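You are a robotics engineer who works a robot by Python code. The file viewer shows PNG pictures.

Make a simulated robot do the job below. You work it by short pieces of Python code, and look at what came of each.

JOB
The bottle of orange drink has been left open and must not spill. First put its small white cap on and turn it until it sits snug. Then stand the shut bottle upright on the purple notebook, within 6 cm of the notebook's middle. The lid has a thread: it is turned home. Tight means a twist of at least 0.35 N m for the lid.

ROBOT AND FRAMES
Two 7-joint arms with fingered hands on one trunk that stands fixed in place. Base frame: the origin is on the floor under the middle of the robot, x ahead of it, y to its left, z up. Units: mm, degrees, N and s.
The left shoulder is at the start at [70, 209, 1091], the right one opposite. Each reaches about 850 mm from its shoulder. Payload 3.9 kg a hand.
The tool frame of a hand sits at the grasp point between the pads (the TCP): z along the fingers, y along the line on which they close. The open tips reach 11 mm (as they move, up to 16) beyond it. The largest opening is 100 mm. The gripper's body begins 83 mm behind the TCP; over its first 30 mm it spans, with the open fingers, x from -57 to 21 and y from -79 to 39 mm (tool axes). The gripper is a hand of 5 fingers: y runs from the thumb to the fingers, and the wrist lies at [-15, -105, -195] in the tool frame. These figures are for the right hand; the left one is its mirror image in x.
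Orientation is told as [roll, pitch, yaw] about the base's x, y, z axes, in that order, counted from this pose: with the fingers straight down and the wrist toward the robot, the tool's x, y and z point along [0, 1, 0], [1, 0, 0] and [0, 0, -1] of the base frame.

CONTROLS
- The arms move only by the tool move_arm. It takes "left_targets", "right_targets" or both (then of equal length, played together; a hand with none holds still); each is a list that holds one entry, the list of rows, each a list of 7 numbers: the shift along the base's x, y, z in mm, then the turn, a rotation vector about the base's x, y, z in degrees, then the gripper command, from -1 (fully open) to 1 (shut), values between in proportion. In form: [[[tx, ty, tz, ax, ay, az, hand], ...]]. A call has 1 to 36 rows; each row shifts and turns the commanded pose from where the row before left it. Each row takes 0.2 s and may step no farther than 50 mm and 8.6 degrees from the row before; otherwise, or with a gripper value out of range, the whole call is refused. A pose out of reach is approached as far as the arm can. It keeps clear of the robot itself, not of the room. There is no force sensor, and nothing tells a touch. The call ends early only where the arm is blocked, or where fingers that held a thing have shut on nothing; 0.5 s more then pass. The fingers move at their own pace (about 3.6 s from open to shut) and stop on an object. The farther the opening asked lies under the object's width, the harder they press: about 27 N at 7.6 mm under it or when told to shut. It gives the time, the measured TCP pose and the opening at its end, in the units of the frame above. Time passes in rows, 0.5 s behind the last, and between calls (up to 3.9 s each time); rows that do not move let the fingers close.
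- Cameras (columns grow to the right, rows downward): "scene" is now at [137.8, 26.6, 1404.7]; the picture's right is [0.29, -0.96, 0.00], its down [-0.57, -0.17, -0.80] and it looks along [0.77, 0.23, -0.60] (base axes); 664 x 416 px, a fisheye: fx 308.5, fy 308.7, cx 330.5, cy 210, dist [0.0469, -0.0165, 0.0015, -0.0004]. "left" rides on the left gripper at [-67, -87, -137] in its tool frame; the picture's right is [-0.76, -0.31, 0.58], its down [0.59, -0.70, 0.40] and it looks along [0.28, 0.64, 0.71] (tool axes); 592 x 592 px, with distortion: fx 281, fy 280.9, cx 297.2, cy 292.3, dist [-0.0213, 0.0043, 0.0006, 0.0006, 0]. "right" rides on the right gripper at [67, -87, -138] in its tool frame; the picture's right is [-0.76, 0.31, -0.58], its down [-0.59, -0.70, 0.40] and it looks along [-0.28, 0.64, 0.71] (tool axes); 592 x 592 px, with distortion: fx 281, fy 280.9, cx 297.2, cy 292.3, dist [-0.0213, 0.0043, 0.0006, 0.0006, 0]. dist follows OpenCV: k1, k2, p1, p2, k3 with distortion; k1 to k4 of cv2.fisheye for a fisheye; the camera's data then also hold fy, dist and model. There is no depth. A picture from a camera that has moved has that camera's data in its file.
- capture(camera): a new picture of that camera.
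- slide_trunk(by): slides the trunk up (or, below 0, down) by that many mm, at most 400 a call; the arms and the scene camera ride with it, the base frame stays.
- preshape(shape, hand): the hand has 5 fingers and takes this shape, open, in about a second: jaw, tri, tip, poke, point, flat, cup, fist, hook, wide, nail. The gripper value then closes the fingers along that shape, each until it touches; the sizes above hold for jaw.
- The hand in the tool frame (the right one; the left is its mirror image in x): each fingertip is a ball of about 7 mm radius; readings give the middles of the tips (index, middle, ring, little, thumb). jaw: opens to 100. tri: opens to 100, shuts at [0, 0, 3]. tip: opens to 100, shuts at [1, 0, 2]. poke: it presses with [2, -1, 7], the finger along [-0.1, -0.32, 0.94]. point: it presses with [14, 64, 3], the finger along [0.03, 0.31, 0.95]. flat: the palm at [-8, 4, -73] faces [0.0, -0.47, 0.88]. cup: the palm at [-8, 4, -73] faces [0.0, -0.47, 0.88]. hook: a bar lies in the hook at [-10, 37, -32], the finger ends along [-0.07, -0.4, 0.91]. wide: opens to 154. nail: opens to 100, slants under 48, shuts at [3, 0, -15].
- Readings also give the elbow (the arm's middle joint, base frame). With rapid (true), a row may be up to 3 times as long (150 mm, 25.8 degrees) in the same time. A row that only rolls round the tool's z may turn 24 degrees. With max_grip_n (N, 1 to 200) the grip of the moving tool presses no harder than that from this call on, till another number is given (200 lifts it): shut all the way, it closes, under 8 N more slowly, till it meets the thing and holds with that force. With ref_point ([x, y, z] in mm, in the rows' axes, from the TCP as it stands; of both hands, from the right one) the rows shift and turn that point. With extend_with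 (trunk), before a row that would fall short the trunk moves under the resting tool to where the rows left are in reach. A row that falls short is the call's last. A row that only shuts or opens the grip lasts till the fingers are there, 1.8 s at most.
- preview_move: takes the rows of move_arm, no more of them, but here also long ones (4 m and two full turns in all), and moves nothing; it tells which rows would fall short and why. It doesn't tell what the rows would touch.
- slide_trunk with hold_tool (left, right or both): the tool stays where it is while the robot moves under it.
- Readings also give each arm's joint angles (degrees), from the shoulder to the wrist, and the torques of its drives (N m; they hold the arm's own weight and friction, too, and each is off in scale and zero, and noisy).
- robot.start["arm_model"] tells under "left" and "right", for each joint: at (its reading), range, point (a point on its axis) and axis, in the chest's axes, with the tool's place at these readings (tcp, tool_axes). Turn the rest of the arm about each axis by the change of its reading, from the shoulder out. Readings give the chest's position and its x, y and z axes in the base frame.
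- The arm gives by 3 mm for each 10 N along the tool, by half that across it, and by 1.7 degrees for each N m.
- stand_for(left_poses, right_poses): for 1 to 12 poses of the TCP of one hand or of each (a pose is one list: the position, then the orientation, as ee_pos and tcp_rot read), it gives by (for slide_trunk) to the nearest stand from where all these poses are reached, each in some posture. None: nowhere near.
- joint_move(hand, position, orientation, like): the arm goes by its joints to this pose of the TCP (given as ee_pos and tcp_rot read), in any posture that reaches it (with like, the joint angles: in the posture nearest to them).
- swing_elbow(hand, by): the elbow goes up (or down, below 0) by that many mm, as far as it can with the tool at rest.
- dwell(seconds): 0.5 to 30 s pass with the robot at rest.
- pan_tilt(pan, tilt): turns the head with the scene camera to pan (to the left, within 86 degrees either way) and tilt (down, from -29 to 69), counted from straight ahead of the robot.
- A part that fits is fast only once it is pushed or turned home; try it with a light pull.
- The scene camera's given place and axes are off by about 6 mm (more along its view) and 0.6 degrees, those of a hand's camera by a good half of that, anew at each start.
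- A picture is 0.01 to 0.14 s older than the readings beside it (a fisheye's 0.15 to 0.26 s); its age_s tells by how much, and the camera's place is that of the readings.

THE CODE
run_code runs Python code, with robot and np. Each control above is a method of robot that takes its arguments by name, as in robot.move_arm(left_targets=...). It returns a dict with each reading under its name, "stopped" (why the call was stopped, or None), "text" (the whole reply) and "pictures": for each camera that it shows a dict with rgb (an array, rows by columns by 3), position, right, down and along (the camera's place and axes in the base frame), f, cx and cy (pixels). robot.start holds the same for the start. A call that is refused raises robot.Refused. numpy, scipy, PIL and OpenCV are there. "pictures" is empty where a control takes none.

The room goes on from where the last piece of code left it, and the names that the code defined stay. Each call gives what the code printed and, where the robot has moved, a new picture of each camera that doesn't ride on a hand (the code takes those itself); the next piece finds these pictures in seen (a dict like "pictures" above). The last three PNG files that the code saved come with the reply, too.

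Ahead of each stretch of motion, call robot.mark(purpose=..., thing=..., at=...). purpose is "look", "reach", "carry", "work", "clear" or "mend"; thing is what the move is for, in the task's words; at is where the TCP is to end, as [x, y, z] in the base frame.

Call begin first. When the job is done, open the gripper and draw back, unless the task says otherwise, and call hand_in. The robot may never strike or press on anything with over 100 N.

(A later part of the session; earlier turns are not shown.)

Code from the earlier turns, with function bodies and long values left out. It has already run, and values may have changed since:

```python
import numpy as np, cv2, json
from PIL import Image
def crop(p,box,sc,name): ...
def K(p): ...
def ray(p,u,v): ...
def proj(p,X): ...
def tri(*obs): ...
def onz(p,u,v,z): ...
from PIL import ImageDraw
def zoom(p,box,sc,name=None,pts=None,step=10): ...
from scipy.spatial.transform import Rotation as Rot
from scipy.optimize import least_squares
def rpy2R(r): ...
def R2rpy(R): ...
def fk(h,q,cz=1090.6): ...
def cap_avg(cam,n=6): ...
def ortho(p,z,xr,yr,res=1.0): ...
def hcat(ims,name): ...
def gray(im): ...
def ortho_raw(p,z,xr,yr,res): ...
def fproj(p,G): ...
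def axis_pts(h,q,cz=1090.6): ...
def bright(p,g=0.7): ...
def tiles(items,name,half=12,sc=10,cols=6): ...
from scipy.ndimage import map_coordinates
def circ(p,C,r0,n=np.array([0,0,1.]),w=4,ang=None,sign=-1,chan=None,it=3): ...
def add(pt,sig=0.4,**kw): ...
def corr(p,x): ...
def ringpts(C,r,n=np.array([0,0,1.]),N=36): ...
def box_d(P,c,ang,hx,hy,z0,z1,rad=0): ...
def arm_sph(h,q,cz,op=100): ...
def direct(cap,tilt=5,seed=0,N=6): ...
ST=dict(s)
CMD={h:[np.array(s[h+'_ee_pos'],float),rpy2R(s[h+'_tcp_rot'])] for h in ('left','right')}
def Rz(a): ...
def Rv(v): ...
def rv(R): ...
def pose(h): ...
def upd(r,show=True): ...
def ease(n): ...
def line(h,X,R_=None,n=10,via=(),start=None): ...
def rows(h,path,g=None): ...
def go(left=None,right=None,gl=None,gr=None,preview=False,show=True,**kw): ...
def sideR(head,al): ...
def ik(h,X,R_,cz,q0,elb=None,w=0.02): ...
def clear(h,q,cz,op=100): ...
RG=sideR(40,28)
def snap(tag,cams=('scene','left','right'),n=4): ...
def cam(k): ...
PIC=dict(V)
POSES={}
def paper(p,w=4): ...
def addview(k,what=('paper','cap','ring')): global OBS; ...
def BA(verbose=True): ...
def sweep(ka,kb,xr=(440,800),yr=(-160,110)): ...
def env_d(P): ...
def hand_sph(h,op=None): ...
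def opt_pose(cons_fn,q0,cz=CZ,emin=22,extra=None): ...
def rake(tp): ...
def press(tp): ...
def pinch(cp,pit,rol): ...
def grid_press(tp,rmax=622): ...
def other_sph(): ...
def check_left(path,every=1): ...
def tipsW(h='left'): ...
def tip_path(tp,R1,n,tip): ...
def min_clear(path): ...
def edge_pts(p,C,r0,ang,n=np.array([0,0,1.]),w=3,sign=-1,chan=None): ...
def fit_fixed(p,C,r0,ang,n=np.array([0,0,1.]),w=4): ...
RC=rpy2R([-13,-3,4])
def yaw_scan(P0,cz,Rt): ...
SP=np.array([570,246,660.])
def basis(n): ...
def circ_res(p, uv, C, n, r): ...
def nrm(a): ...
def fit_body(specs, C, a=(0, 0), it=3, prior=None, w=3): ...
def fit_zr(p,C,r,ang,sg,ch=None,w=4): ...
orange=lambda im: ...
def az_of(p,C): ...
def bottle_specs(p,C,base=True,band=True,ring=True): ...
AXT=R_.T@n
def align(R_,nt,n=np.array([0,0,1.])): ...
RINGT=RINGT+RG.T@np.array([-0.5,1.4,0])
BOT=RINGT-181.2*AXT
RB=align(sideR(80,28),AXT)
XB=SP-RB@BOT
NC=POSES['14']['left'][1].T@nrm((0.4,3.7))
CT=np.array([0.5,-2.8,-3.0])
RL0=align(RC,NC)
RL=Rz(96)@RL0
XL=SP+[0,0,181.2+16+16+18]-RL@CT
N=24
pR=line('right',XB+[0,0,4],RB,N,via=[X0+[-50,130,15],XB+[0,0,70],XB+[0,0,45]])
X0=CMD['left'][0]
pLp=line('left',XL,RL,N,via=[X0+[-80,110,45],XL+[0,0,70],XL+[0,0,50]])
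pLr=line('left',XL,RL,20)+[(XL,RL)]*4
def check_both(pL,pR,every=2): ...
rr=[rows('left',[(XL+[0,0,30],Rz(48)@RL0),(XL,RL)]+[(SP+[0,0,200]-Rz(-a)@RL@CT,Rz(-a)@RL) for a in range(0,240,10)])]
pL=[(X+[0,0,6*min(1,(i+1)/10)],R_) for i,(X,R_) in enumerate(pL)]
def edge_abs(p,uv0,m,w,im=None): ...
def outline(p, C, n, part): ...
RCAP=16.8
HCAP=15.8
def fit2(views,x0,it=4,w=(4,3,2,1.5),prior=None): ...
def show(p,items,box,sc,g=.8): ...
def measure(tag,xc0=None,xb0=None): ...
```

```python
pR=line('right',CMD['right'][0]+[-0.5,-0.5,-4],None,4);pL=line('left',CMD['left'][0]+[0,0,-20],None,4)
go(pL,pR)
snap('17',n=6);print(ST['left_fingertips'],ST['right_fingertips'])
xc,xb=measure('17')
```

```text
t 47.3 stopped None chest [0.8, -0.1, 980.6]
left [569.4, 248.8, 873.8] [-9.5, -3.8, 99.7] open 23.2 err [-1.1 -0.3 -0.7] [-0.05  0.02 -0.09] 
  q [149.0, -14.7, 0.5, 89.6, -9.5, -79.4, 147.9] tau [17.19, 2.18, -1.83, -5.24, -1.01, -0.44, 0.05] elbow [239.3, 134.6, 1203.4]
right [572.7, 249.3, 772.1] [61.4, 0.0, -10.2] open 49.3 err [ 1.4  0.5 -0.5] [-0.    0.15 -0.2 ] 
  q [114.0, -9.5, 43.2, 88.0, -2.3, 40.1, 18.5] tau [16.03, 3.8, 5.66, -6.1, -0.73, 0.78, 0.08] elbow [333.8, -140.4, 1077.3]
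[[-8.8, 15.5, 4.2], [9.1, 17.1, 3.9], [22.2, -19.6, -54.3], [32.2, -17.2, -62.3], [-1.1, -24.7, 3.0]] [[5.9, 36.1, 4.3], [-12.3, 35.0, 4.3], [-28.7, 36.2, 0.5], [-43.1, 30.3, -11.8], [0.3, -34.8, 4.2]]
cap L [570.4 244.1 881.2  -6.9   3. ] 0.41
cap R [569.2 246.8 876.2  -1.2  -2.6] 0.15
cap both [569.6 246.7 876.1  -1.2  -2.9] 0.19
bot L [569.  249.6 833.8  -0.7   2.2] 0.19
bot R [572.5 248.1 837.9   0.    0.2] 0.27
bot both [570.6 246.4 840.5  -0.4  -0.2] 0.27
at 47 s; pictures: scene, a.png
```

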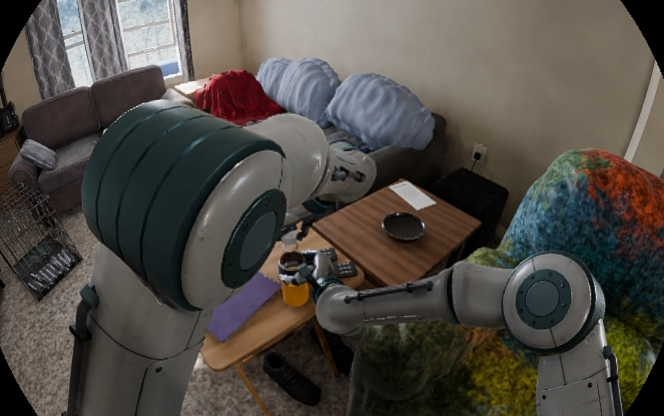

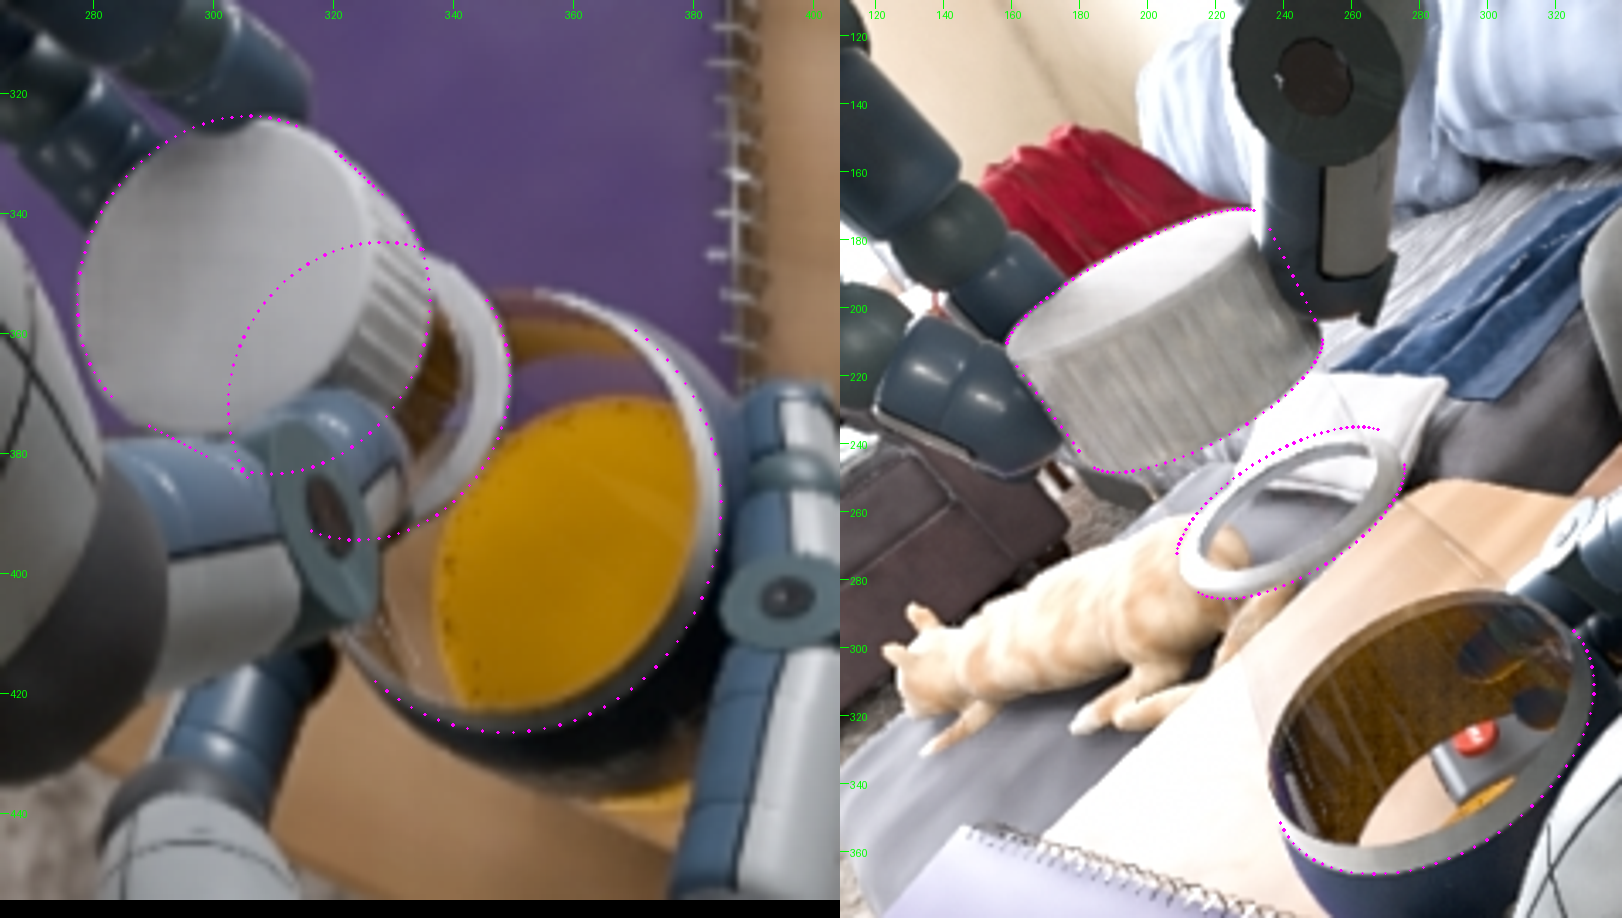

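```python
def zsweep(ka,kb,xr,yr,zs,res=1):
    out=[]
    for z in zs:
        a,b_=[cv2.GaussianBlur(np.log(ortho_raw(cam(k),z,xr,yr,res).astype('f4').mean(2)+10),(0,0),1.2) for k in (ka,kb)]
        a-=cv2.GaussianBlur(a,(0,0),8);b_-=cv2.GaussianBlur(b_,(0,0),8);out.append((a*b_).sum()/np.sqrt((a*a).sum()*(b_*b_).sum()))
    i=int(np.argmax(out));return zs[i],round(float(out[i]),2)
zs=np.arange(645,675,.5)
for ka,kb in (('l17','l0'),('l17','l5'),('l0','l5'),('l17','s0'),('l0','r0'),('l17','r0')): print(ka,kb,zsweep(ka,kb,(730,810),(320,400),zs))
for ka,kb in (('r17','l0'),('r17','l5'),('l0','l5'),('r17','s0')): print(ka,kb,zsweep(ka,kb,(470,520),(258,305),zs))
hcat([ortho(cam(k),658,(450,670),(140,340),0.4) for k in ('l0','l5','r17')],'a.png')
hcat([zoom(cam(k),(290,390,410,490),7,step=20) for k in ('r16','r17')],'b.png')
```

```text
l17 l0 (np.float64(664.5), 0.96)
l17 l5 (np.float64(666.5), 0.2)
l0 l5 (np.float64(663.5), 0.18)
l17 s0 (np.float64(664.5), 0.96)
l0 r0 (np.float64(647.0), 0.03)
l17 r0 (np.float64(645.0), 0.06)
r17 l0 (np.float64(652.0), 0.95)
r17 l5 (np.float64(674.5), 0.12)
l0 l5 (np.float64(674.5), 0.11)
r17 s0 (np.float64(663.5), 0.85)
at 47 s; pictures: a.png, b.png
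```

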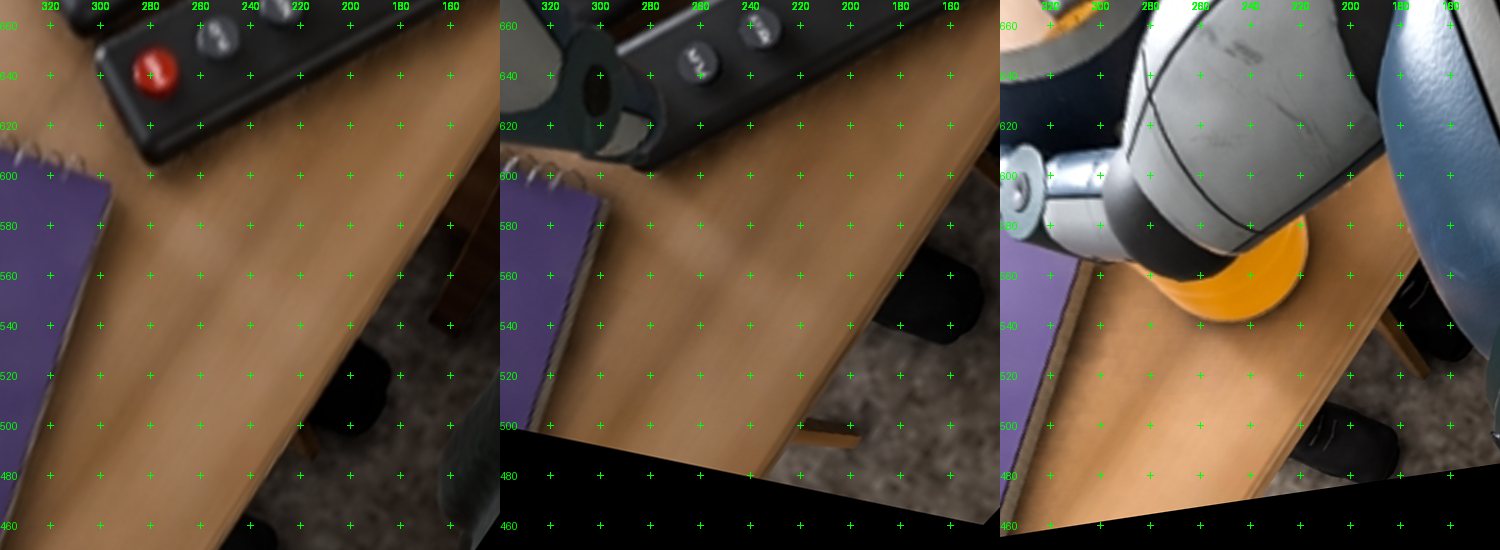

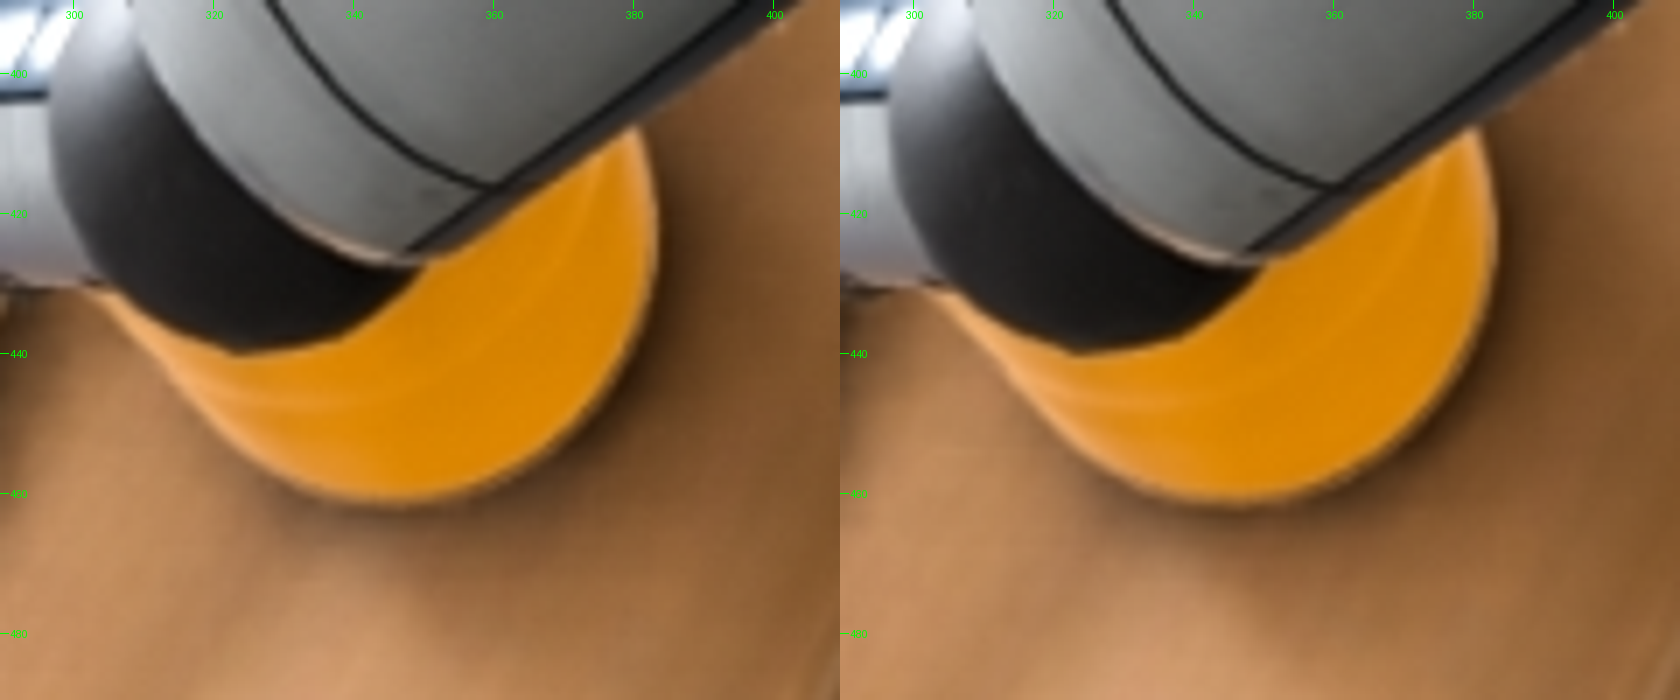

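```python
X,R_=pose('left');NC=R_.T@nrm(xc[3:]);CT=R_.T@(xc[:3]-X);print(NC,CT)
Xc,Rc=CMD['left'];dR=align(np.eye(3),nrm(xc[3:]),nrm([-0.2,0]));CB=CT-HCAP*NC
R1=dR@Rc;X1=Xc+Rc@CB-R1@CB+[0.7,-0.8,0]
pL=[((Xc+X1)/2-[0,0,1],Rv(rv(dR)/2)@Rc),(X1-[0,0,3],R1)]+[(X1-[0,0,d],R1) for d in (5.5,8,10,12,13)]
Y=CMD['right'][0].copy();pR=[(Y-[0,0,d],RB) for d in (1,2,2,2,2,2,2)]
robot.mark(purpose='carry',thing='small white cap',at=[float(a) for a in X1-[0,0,18]])
go(pL,pR)
snap('18',n=6);print(ST['left_fingertips'],ST['right_fingertips'])
xc,xb=measure('18')
```

```text
[-0.13604567  0.02029    -0.99049477] [-0.28886076 -1.9112508  -2.40440775]
t 48.9 stopped None chest [-0.7, 1.0, 980.1]
left [569.9, 248.3, 862.7] [-7.9, -1.3, 99.7] open 23.2 err [-1.5 -0.7  1.3] [ 0.1   0.16 -0.01] 
  q [147.5, -12.0, 1.4, 88.9, -9.9, -79.0, 147.3] tau [16.72, 0.65, -1.85, -5.46, -0.85, -0.38, 0.09] elbow [245.5, 148.0, 1202.0]
right [573.2, 249.0, 770.9] [61.4, -0.1, -10.2] open 49.3 err [1.9 0.2 0.3] [-0.02  0.05 -0.2 ] 
  q [113.7, -9.6, 43.1, 87.9, -2.6, 40.2, 18.5] tau [15.68, 2.69, 4.99, -4.84, -0.54, 0.58, -0.03] elbow [337.6, -141.1, 1075.2]
[[-7.5, 17.4, 4.3], [9.1, 17.1, 3.9], [22.2, -19.6, -54.3], [32.2, -17.2, -62.3], [-1.1, -24.7, 3.0]] [[5.9, 36.1, 4.3], [-12.3, 35.0, 4.3], [-28.7, 36.2, 0.5], [-43.1, 30.3, -11.8], [0.3, -34.8, 4.2]]
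cap L [570.1 244.5 866.4   2.1  -2. ] 0.13
cap R [570.5 246.3 864.9  -0.3   0.1] 0.13
cap both [569.4 245.6 865.4   0.4   0.7] 0.26
bot L [569.7 245.2 844.1   0.3  -1.1] 0.15
bot R [571.5 246.6 840.1   0.2  -0.5] 0.23
bot both [571.2 246.4 840.4   0.1  -0.5] 0.3
at 49 s; pictures: scene, a.png
```

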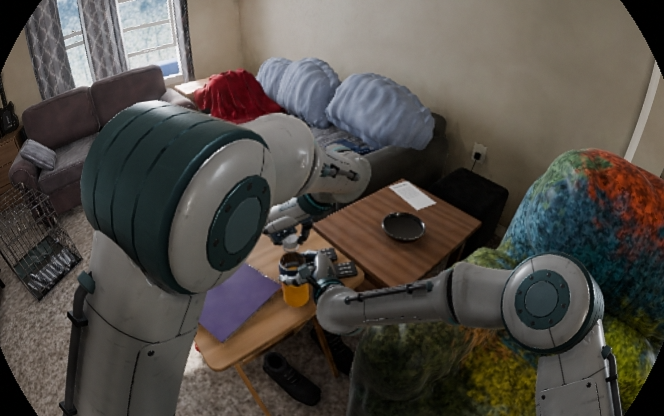

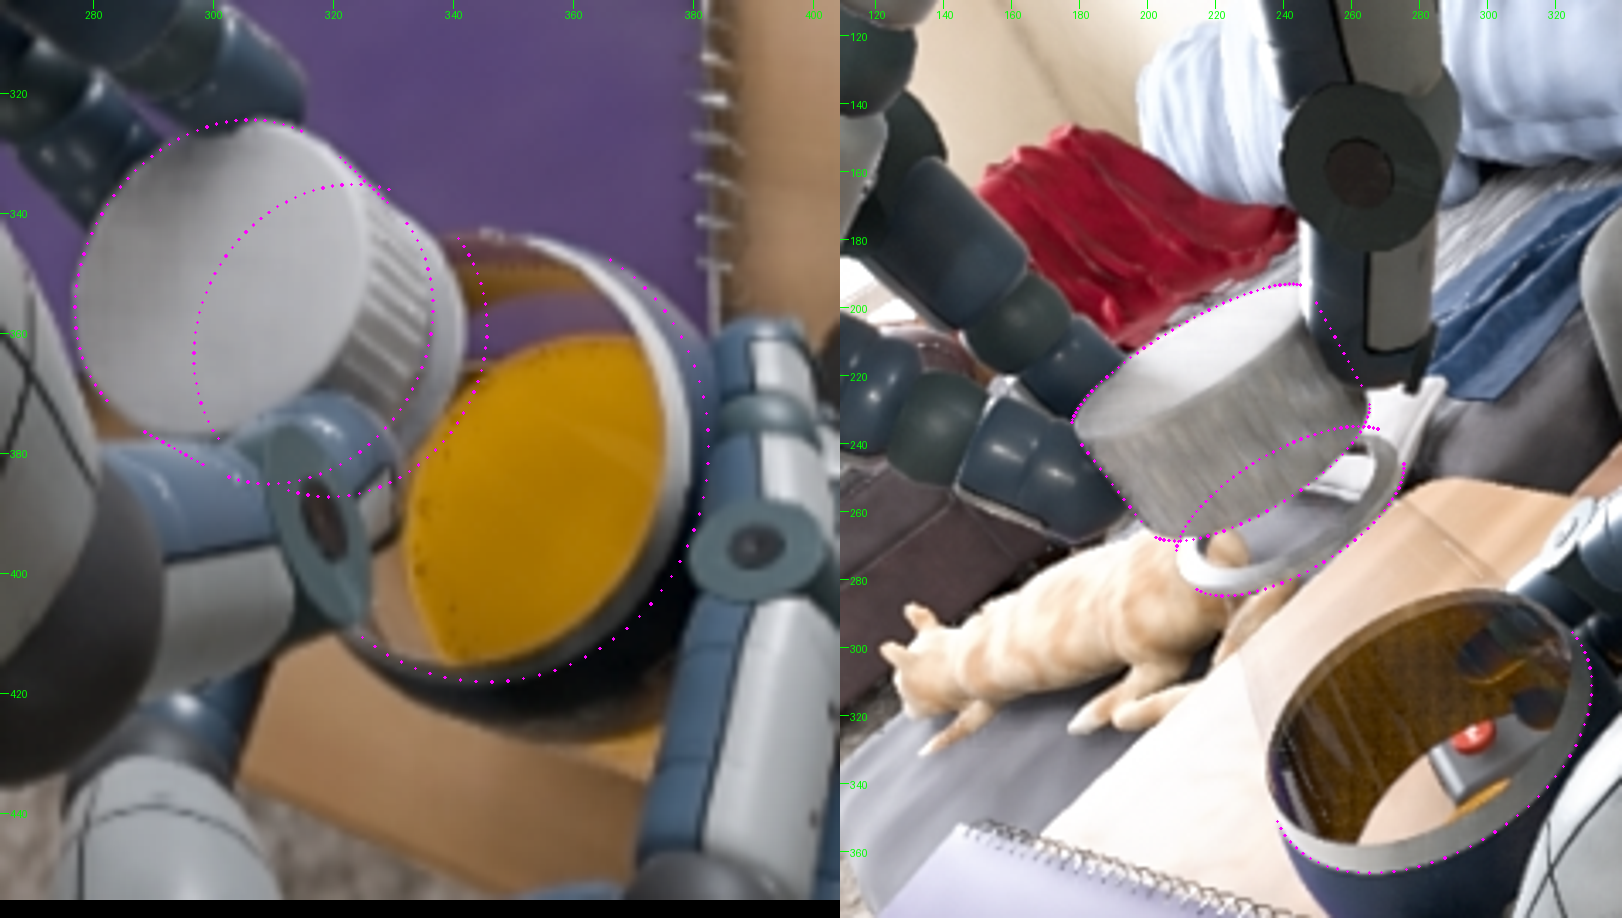

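```python
def jac(h,q,cz):
    X,R_,_=fk(h,q,cz);J=np.zeros((6,7))
    for i in range(7):
        d=np.array(q,float);d[i]+=.01;A,B,_=fk(h,d,cz);J[:3,i]=(A-X)/1000/np.radians(.01);J[3:,i]=rv(B@R_.T)/.01
    return J
X0,R1=CMD['left']
go([(X0-[0,0,d],R1) for d in (2,4,5.5,6.5)])
snap('19',n=6);print(ST['left_fingertips'],ST['right_fingertips'])
xc,xb=measure('19')
print(jac('left',ST['left_joint angles'],980).round(2));print(jac('right',ST['right_joint angles'],980).round(2))
```

```text
t 49.9 stopped None chest [-0.5, -0.1, 980.4]
left [571.1, 249.2, 859.2] [-8.2, -1.3, 99.7] open 23.7 err [-0.3  0.2  4.3] [ 0.15 -0.14 -0.02] 
  q [147.3, -12.2, 1.2, 89.1, -10.1, -78.2, 147.4] tau [13.65, 1.32, -0.89, -3.47, 0.12, -0.15, -0.02] elbow [245.4, 147.9, 1200.4]
right [572.9, 249.0, 770.8] [61.4, -0.1, -10.2] open 49.3 err [1.6 0.2 0.2] [-0.02  0.05 -0.2 ] 
  q [113.6, -9.6, 43.1, 87.8, -2.6, 40.2, 18.6] tau [16.21, 2.51, 5.8, -4.94, -0.55, 0.51, 0.02] elbow [337.5, -141.7, 1075.7]
[[-8.4, 15.7, 4.4], [7.7, 16.2, 4.5], [22.2, -19.6, -54.3], [32.2, -17.2, -62.3], [-1.1, -24.7, 3.0]] [[5.9, 36.1, 4.3], [-12.3, 35.0, 4.3], [-28.7, 36.2, 0.5], [-43.1, 30.3, -11.8], [0.3, -34.8, 4.2]]
cap L [570.7 245.7 864.7  -0.6   1.1] 0.15
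cap R [570.7 246.7 863.3  -1.1  -0.5] 0.16
cap both [570.2 246.3 863.6  -0.7  -0.2] 0.16
bot L [570.1 245.8 841.9   0.1  -1.3] 0.15
bot R [571.5 246.8 840.    0.4  -0.4] 0.17
bot both [570.  246.2 841.4  -0.   -0.6] 0.25
[[ 0.12 -0.02  0.01 -0.35 -0.07  0.15  0.03]
 [ 0.    0.17 -0.48  0.1  -0.15 -0.12  0.02]
 [ 0.5  -0.03 -0.13 -0.3  -0.1  -0.05  0.01]
 [-0.   -0.84 -0.53  0.13 -0.85 -0.61 -0.01]
 [-1.    0.    0.21  0.98  0.02 -0.79 -0.63]
 [-0.    0.54 -0.82  0.17  0.53 -0.    0.78]]
[[ 0.21  0.42 -0.22 -0.44  0.06  0.15  0.01]
 [ 0.   -0.38  0.39  0.02 -0.08 -0.07  0.01]
 [ 0.5   0.18  0.33 -0.32 -0.06  0.11  0.03]
 [-0.    0.4   0.9  -0.39  0.22  0.48  0.72]
 [-1.    0.    0.17  0.72  0.68 -0.28  0.58]
 [ 0.   -0.92  0.39  0.58 -0.7  -0.83 -0.38]]
at 50 s; pictures: scene, a.png
```

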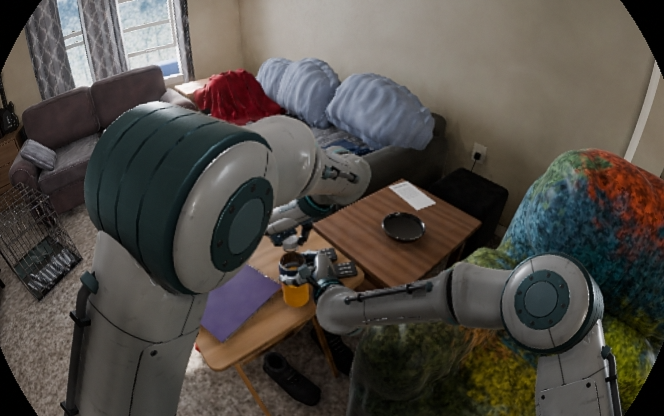

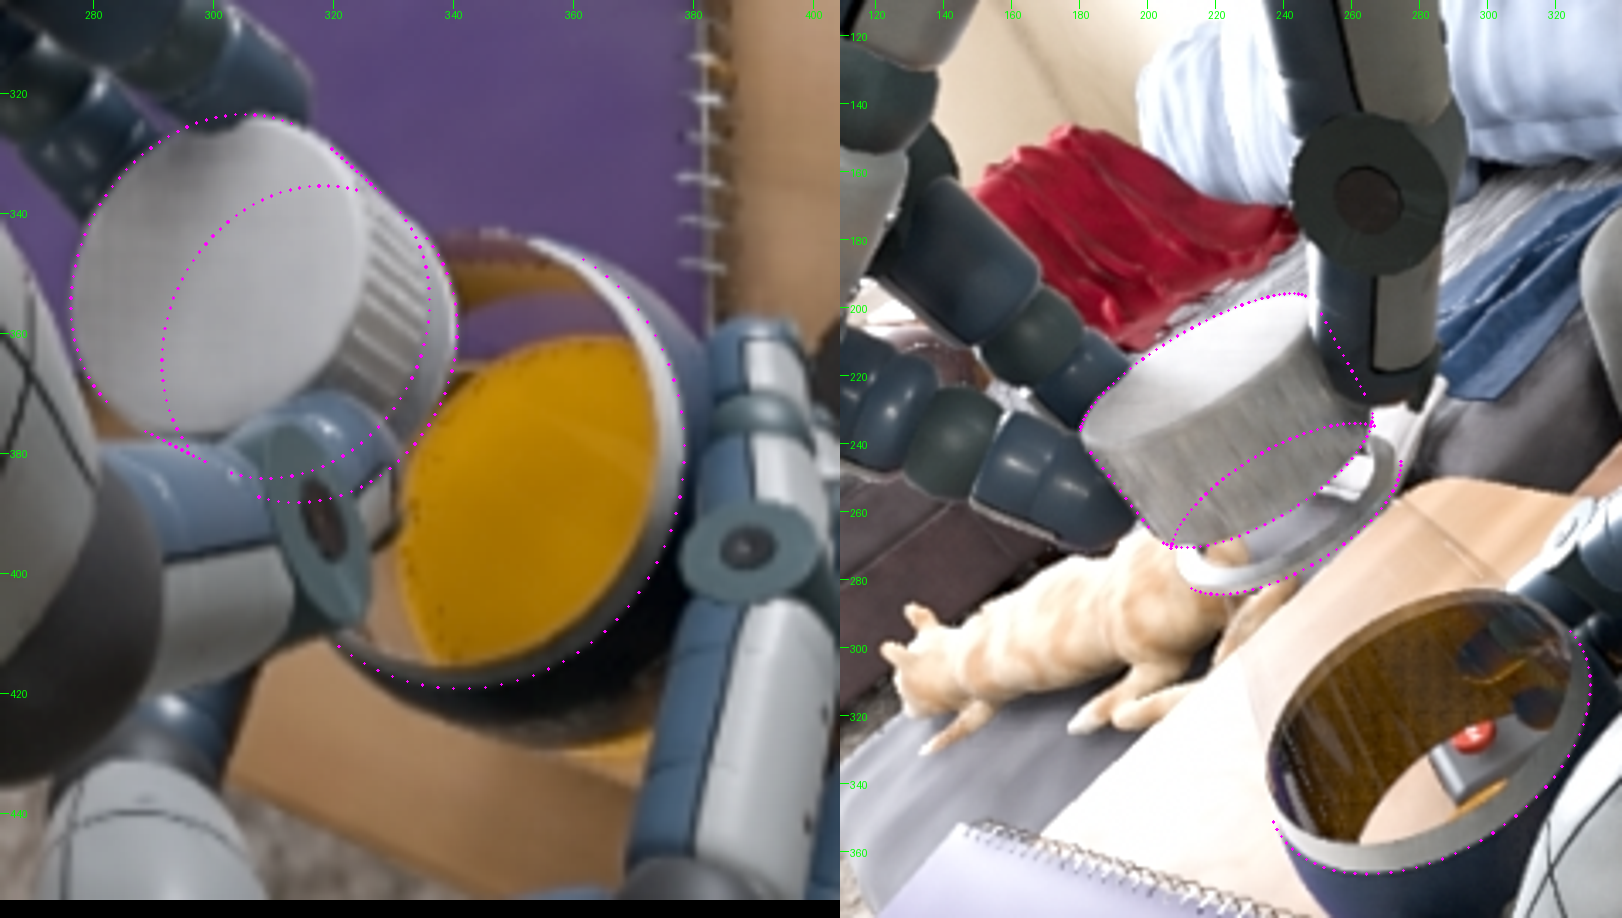

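```python
X,R_=pose('left');NC=R_.T@nrm([-0.5,-0.3]);CT=R_.T@np.array([-0.3,-2.3,4.0])
def turn(deg,dz,step=8.0):
    X0,R1=CMD['left'];A=X0+R1@CT
    n=3
    while abs(deg)*np.diff(np.r_[0,ease(n)]).max()>step:n+=1
    return [(A+[0,0,dz*t]-Rz(deg*t)@R1@CT,Rz(deg*t)@R1) for t in ease(n)]
pL=turn(-100,-0.5)
robot.mark(purpose='work',thing='small white cap',at=[float(a) for a in pL[-1][0]])
go(pL)
snap('20',n=6);print(ST['left_fingertips'],ST['right_fingertips'])
xc,xb=measure('20',xc,xb)
```

```text
t 53.7 stopped None chest [-0.4, -0.3, 980.2]
left [573.5, 244.0, 858.0] [-7.7, -1.4, -0.3] open 23.4 err [ 0.2 -2.   3.6] [ 0.34 -0.23 -0.01] 
  q [159.8, 42.9, 12.6, 110.5, -62.7, -32.7, 50.9] tau [11.11, -7.59, 3.85, -2.2, -0.02, -0.03, 0.0] elbow [172.6, 403.3, 1174.0]
right [572.4, 249.8, 769.6] [61.4, -0.1, -10.2] open 49.3 err [ 1.1  1.  -1. ] [-0.02  0.05 -0.2 ] 
  q [113.8, -9.6, 43.1, 88.0, -2.6, 40.3, 18.5] tau [15.88, 2.9, 5.43, -6.16, -0.56, 0.99, 0.05] elbow [334.3, -140.7, 1072.3]
[[-8.1, 15.8, 4.1], [7.7, 16.2, 4.5], [22.2, -19.6, -54.3], [32.2, -17.2, -62.3], [-1.4, -23.4, 3.1]] [[5.9, 36.1, 4.3], [-12.3, 35.0, 4.3], [-28.7, 36.2, 0.5], [-43.1, 30.3, -11.8], [0.3, -34.8, 4.2]]
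cap L [569.3 245.9 865.    3.8   6.6] 0.26
cap R [566.5 243.  863.5  -1.9  -3. ] 0.22
cap both [570.  244.8 861.9  -1.9  -6.3] 0.37
bot L [572.5 246.  838.3   0.9  -0.8] 0.08
bot R [567.5 244.1 842.3  -0.3  -0.8] 0.3
bot both [572.8 246.4 837.    1.   -0.5] 0.23
at 54 s; pictures: scene, a.png
```

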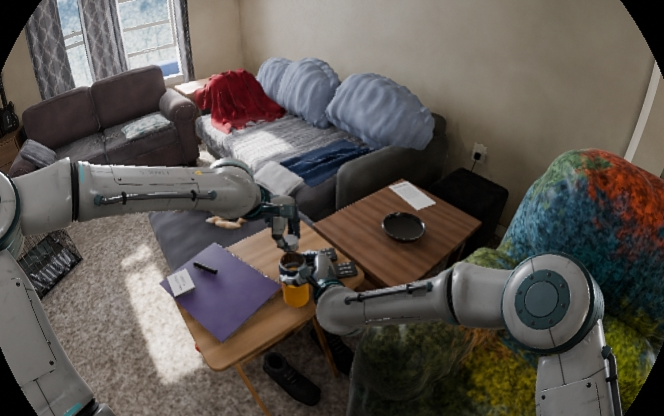

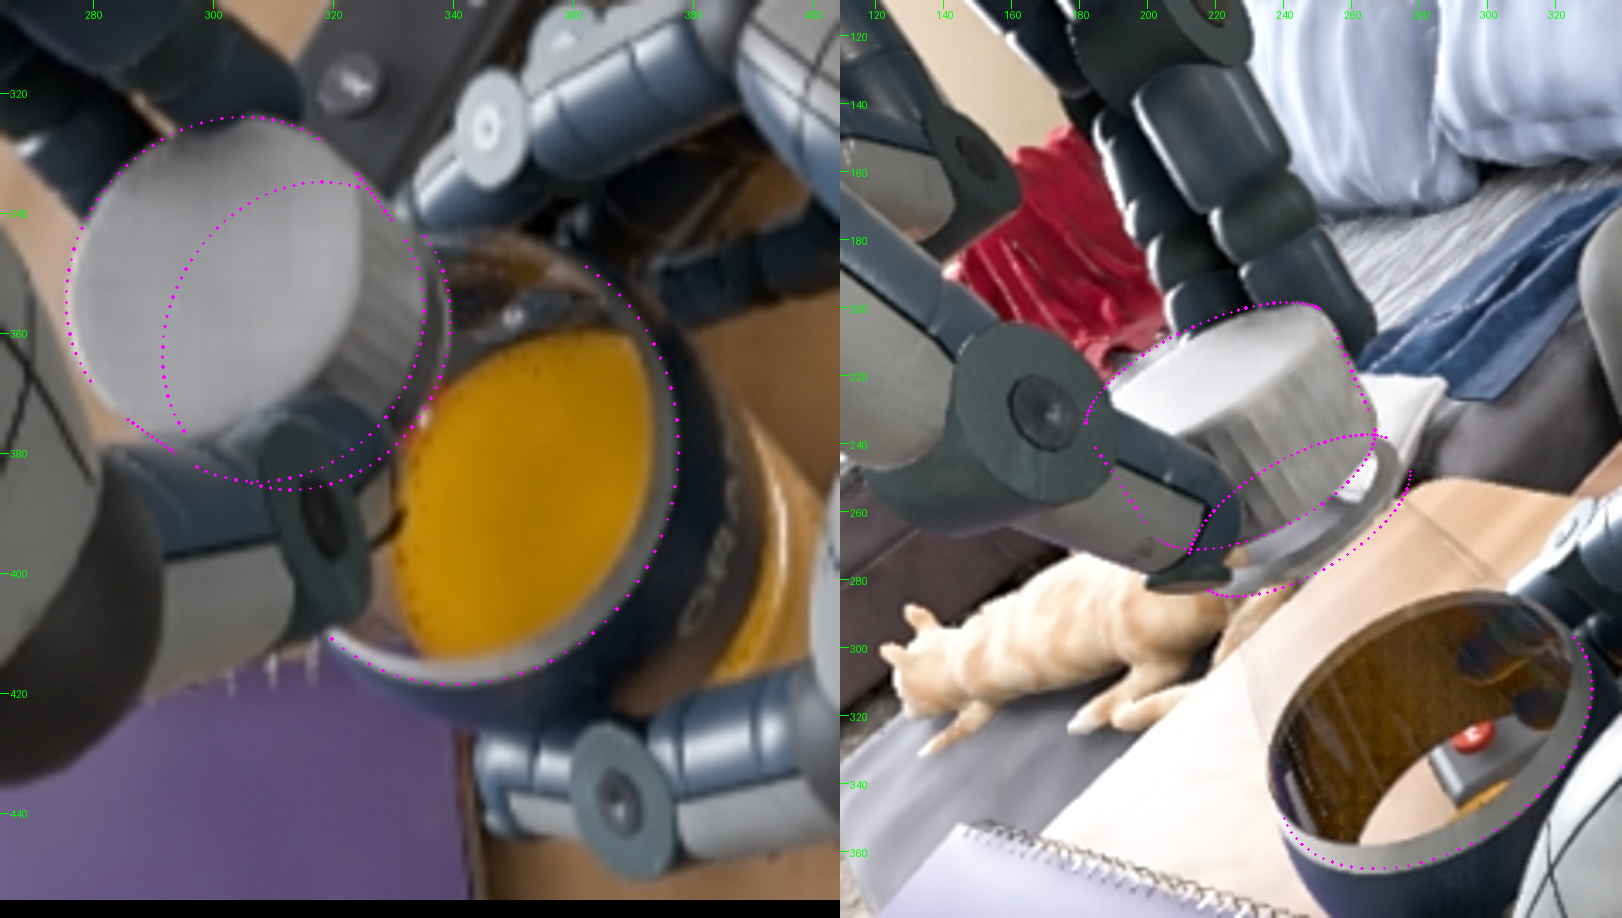

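```python
def rect(p,C,hw=32,hh=30,res=0.1):
    # upright view of the vertical plane through C facing the camera
    d=p['position']-C;d[2]=0;d/=np.linalg.norm(d);e=np.cross([0,0,1],d)
    us=np.arange(-hw,hw,res);zs=np.arange(hh,-hh,-res);G=C+us[None,:,None]*e+zs[:,None,None]*np.array([0,0,1.])
    uv=fproj(p,G.reshape(-1,3)).astype('f4').reshape(len(zs),len(us),2)
    im=Image.fromarray(cv2.remap(np.asarray(p['rgb']),uv[...,0],uv[...,1],cv2.INTER_CUBIC));dr=ImageDraw.Draw(im)
    for z in range(-hh+5,hh,5):
        y=(hh-z)/res;dr.text((0,y-5),str(z),fill=(0,255,0))
        for u in (-17,0,17): x=(u+hw)/res;dr.line([x-4,y,x+4,y],fill=(0,255,0));dr.line([x,y-4,x,y+4],fill=(0,255,0))
    return im
def rectR(tag):
    p=dict(cam('r19'));p['rgb']=PIC['r'+tag][1]['rgb'];return rect(p,np.array([571.3,246.7,850.]))
hcat([rectR(t) for t in ('15','19','20')],'a.png')
```

```text
at 54 s; pictures: a.png
```

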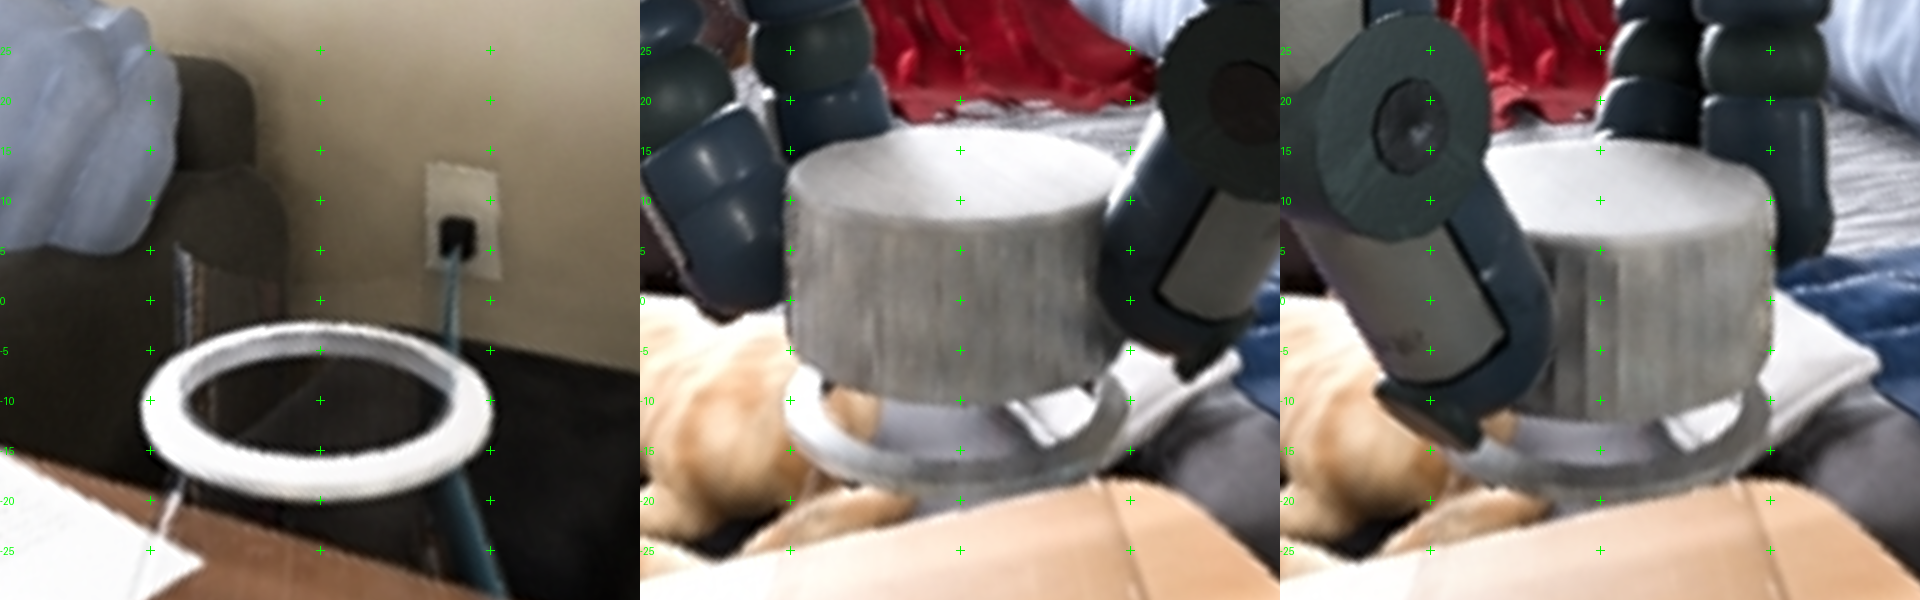

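```python
pL=turn(-105,-0.8)
pv=robot.preview_move(left_targets=[rows('left',pL)])['text'];print(pv)
assert pv.startswith('every row')
robot.mark(purpose='work',thing='small white cap',at=[float(a) for a in pL[-1][0]])
go(pL)
snap('21',n=6);print(ST['left_fingertips'],ST['right_fingertips'])
hcat([rectR(t) for t in ('19','20','21')],'a.png')
hcat([zoom(bright(cam(k),.8),(100,100,500,500),2,step=50) for k in ('l21','r21')],'b.png')
```

```text
every row is in reach
left fingertips at the last pose, as now bent (base frame): [[557.0, 230.0, 852.0], [572.0, 226.0, 849.0], [604.0, 255.0, 905.0], [613.0, 250.0, 912.0], [574.0, 267.0, 851.0]]
t 57.5 stopped None chest [-0.3, -0.1, 980.3]
left [570.0, 242.9, 856.6] [-7.5, -1.2, -104.9] open 24.2 err [ 0.1 -1.8  3. ] [-0.17 -0.52  0.39] 
  q [112.4, 38.0, 56.7, 53.5, 12.8, -118.4, -52.4] tau [17.78, -3.21, 3.49, -1.84, 0.33, -0.2, 0.14] elbow [299.9, 369.1, 1056.8]
right [572.4, 250.3, 769.6] [61.4, -0.1, -10.2] open 49.6 err [ 1.1  1.5 -1. ] [-0.02  0.05 -0.2 ] 
  q [113.8, -9.7, 43.1, 87.9, -2.5, 40.3, 18.5] tau [16.17, 3.97, 4.91, -5.9, -0.43, 1.02, 0.01] elbow [335.9, -140.4, 1072.3]
[[-8.4, 16.0, 3.3], [9.1, 16.1, 3.3], [22.2, -19.6, -54.3], [32.2, -17.2, -62.3], [-0.6, -23.9, 3.4]] [[5.9, 36.1, 4.3], [-12.3, 35.0, 4.3], [-27.0, 36.3, 0.6], [-43.1, 30.3, -11.8], [0.3, -34.8, 4.2]]
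at 57 s; pictures: scene, a.png, b.png
```

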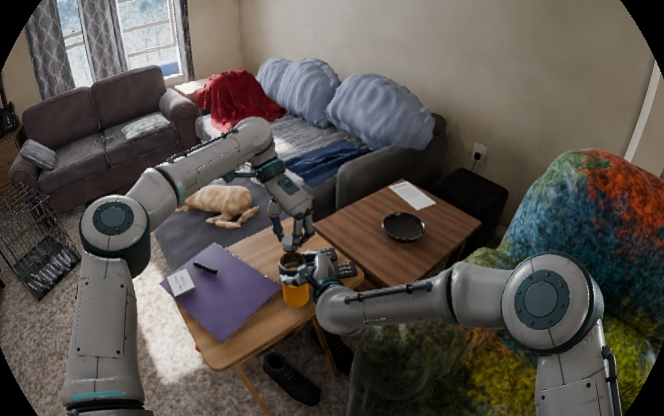

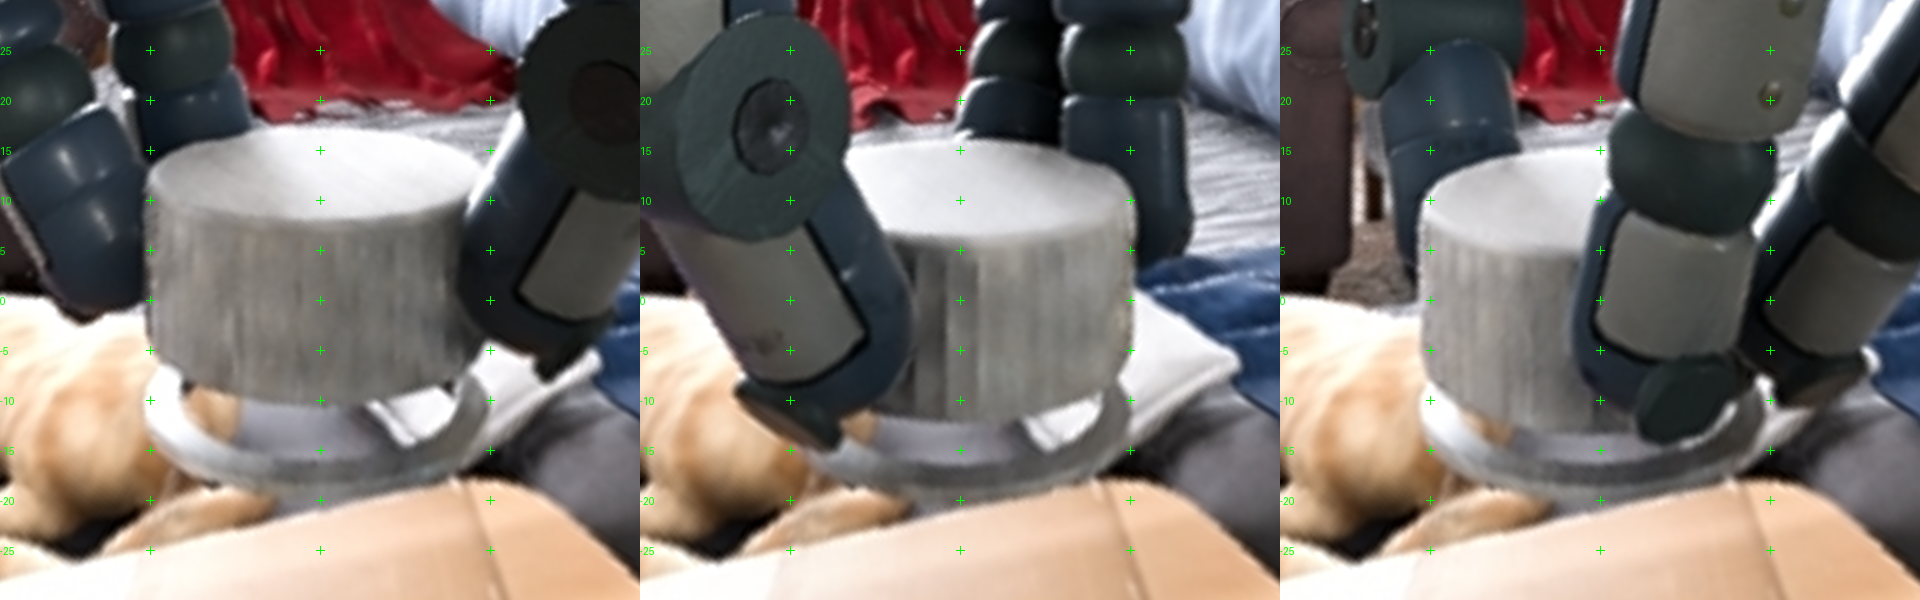

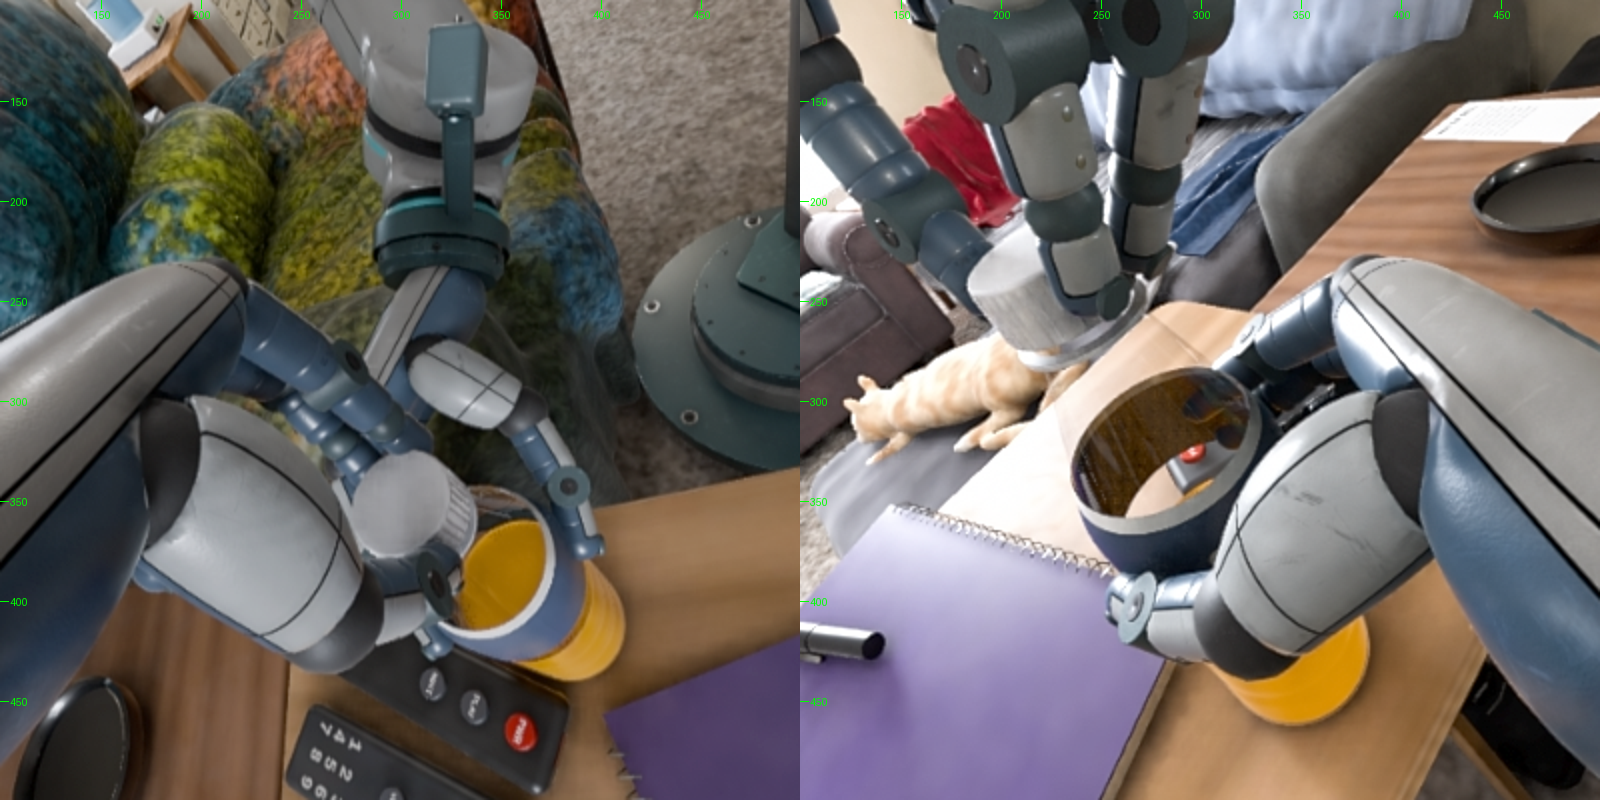

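```python
X0,R1=CMD['left'];A0=X0+R1@CT;print(A0)
AX=np.array([571.3,246.9,0]);RV=rpy2R([0,0,100]);CT2=np.array([0,-1.8,-3.7]);A1=np.array([AX[0],AX[1],860.3])
tilt=rv((Rz(-205.3)@RV)@R1.T);print(tilt)
pL=[(X0+[0,0,2.5],R1)]*2
for t in ease(28):
    Rt=Rz(205.3*t)@Rv(tilt*t)@R1;pL.append(((A0+[0,0,2.5])*(1-t)+A1*t-Rt@(CT*(1-t)+CT2*t),Rt))
gl=[1]+[-0.12]*21+[0.0]*8
pv=robot.preview_move(left_targets=[rows('left',pL,gl)])['text'];print(pv)
assert pv.startswith('every row')
robot.mark(purpose='reach',thing='small white cap',at=[float(a) for a in pL[-1][0]])
go(pL,gl=gl)
snap('22',n=6);print(ST['left_fingertips'],ST['right_fingertips']);T=tipsW();print(T.round(1),np.linalg.norm(T[:,:2]-[570.6,246.4],axis=1).round(1))
hcat([rectR(t) for t in ('21','22')],'b.png')
xc,xb=measure('22',[570.6,246.4,860.9,0,0],[570.8,246.4,840,0,0])
```

```text
[571.11546643 246.6985081  857.65319119]
[-0.98931271 -8.06554803  0.06492303]
every row is in reach
left fingertips at the last pose, as now bent (base frame): [[576.0, 265.0, 853.0], [559.0, 262.0, 854.0], [551.0, 225.0, 912.0], [542.0, 225.0, 920.0], [574.0, 224.0, 854.0]]
t 64.8 stopped None chest [0.5, -0.2, 980.4]
left [570.1, 246.8, 856.1] [0.2, 0.3, 100.0] open 51.0 err [-0.9 -1.9 -0.5] [-0.33  0.14 -0.  ] 
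  q [142.7, -8.2, 2.4, 81.3, -4.9, -89.6, 144.8] tau [17.46, 1.32, -1.16, -5.56, -0.89, -0.48, 0.06] elbow [263.7, 166.2, 1191.7]
right [572.9, 250.2, 769.4] [61.4, 0.0, -10.2] open 49.6 err [ 1.6  1.4 -1.2] [-0.    0.15 -0.2 ] 
  q [113.8, -9.6, 43.1, 87.9, -2.4, 40.1, 18.5] tau [15.25, 2.54, 4.99, -5.66, -0.59, 0.67, -0.05] elbow [337.4, -140.8, 1073.3]
[[-8.0, 31.9, 3.6], [9.6, 31.8, 3.1], [23.6, -16.8, -40.6], [32.4, -16.1, -49.6], [-0.7, -33.3, 2.6]] [[5.9, 36.1, 4.3], [-12.3, 35.0, 4.3], [-28.7, 36.5, 1.3], [-43.1, 30.3, -11.8], [0.3, -34.8, 4.2]]
[[572.4 279.6 852.3]
 [555.1 276.4 852.9]
 [549.9 226.4 896.9]
 [541.1 225.6 905.9]
 [576.6 214.1 853.7]] [33.2 33.8 28.8 36.1 32.8]
cap L [570.9 246.7 860.7   1.1   2.2] 0.19
cap R [569.6 245.2 861.5  -0.1  -1.3] 0.27
cap both [570.8 245.9 861.   -0.9  -1.8] 0.24
bot L [570.9 245.8 841.7   0.3  -0.7] 0.11
bot R [571.1 246.2 840.    0.4  -0.3] 0.15
bot both [570.5 246.1 840.5   0.2  -0.3] 0.23
at 65 s; pictures: scene, b.png, a.png
```

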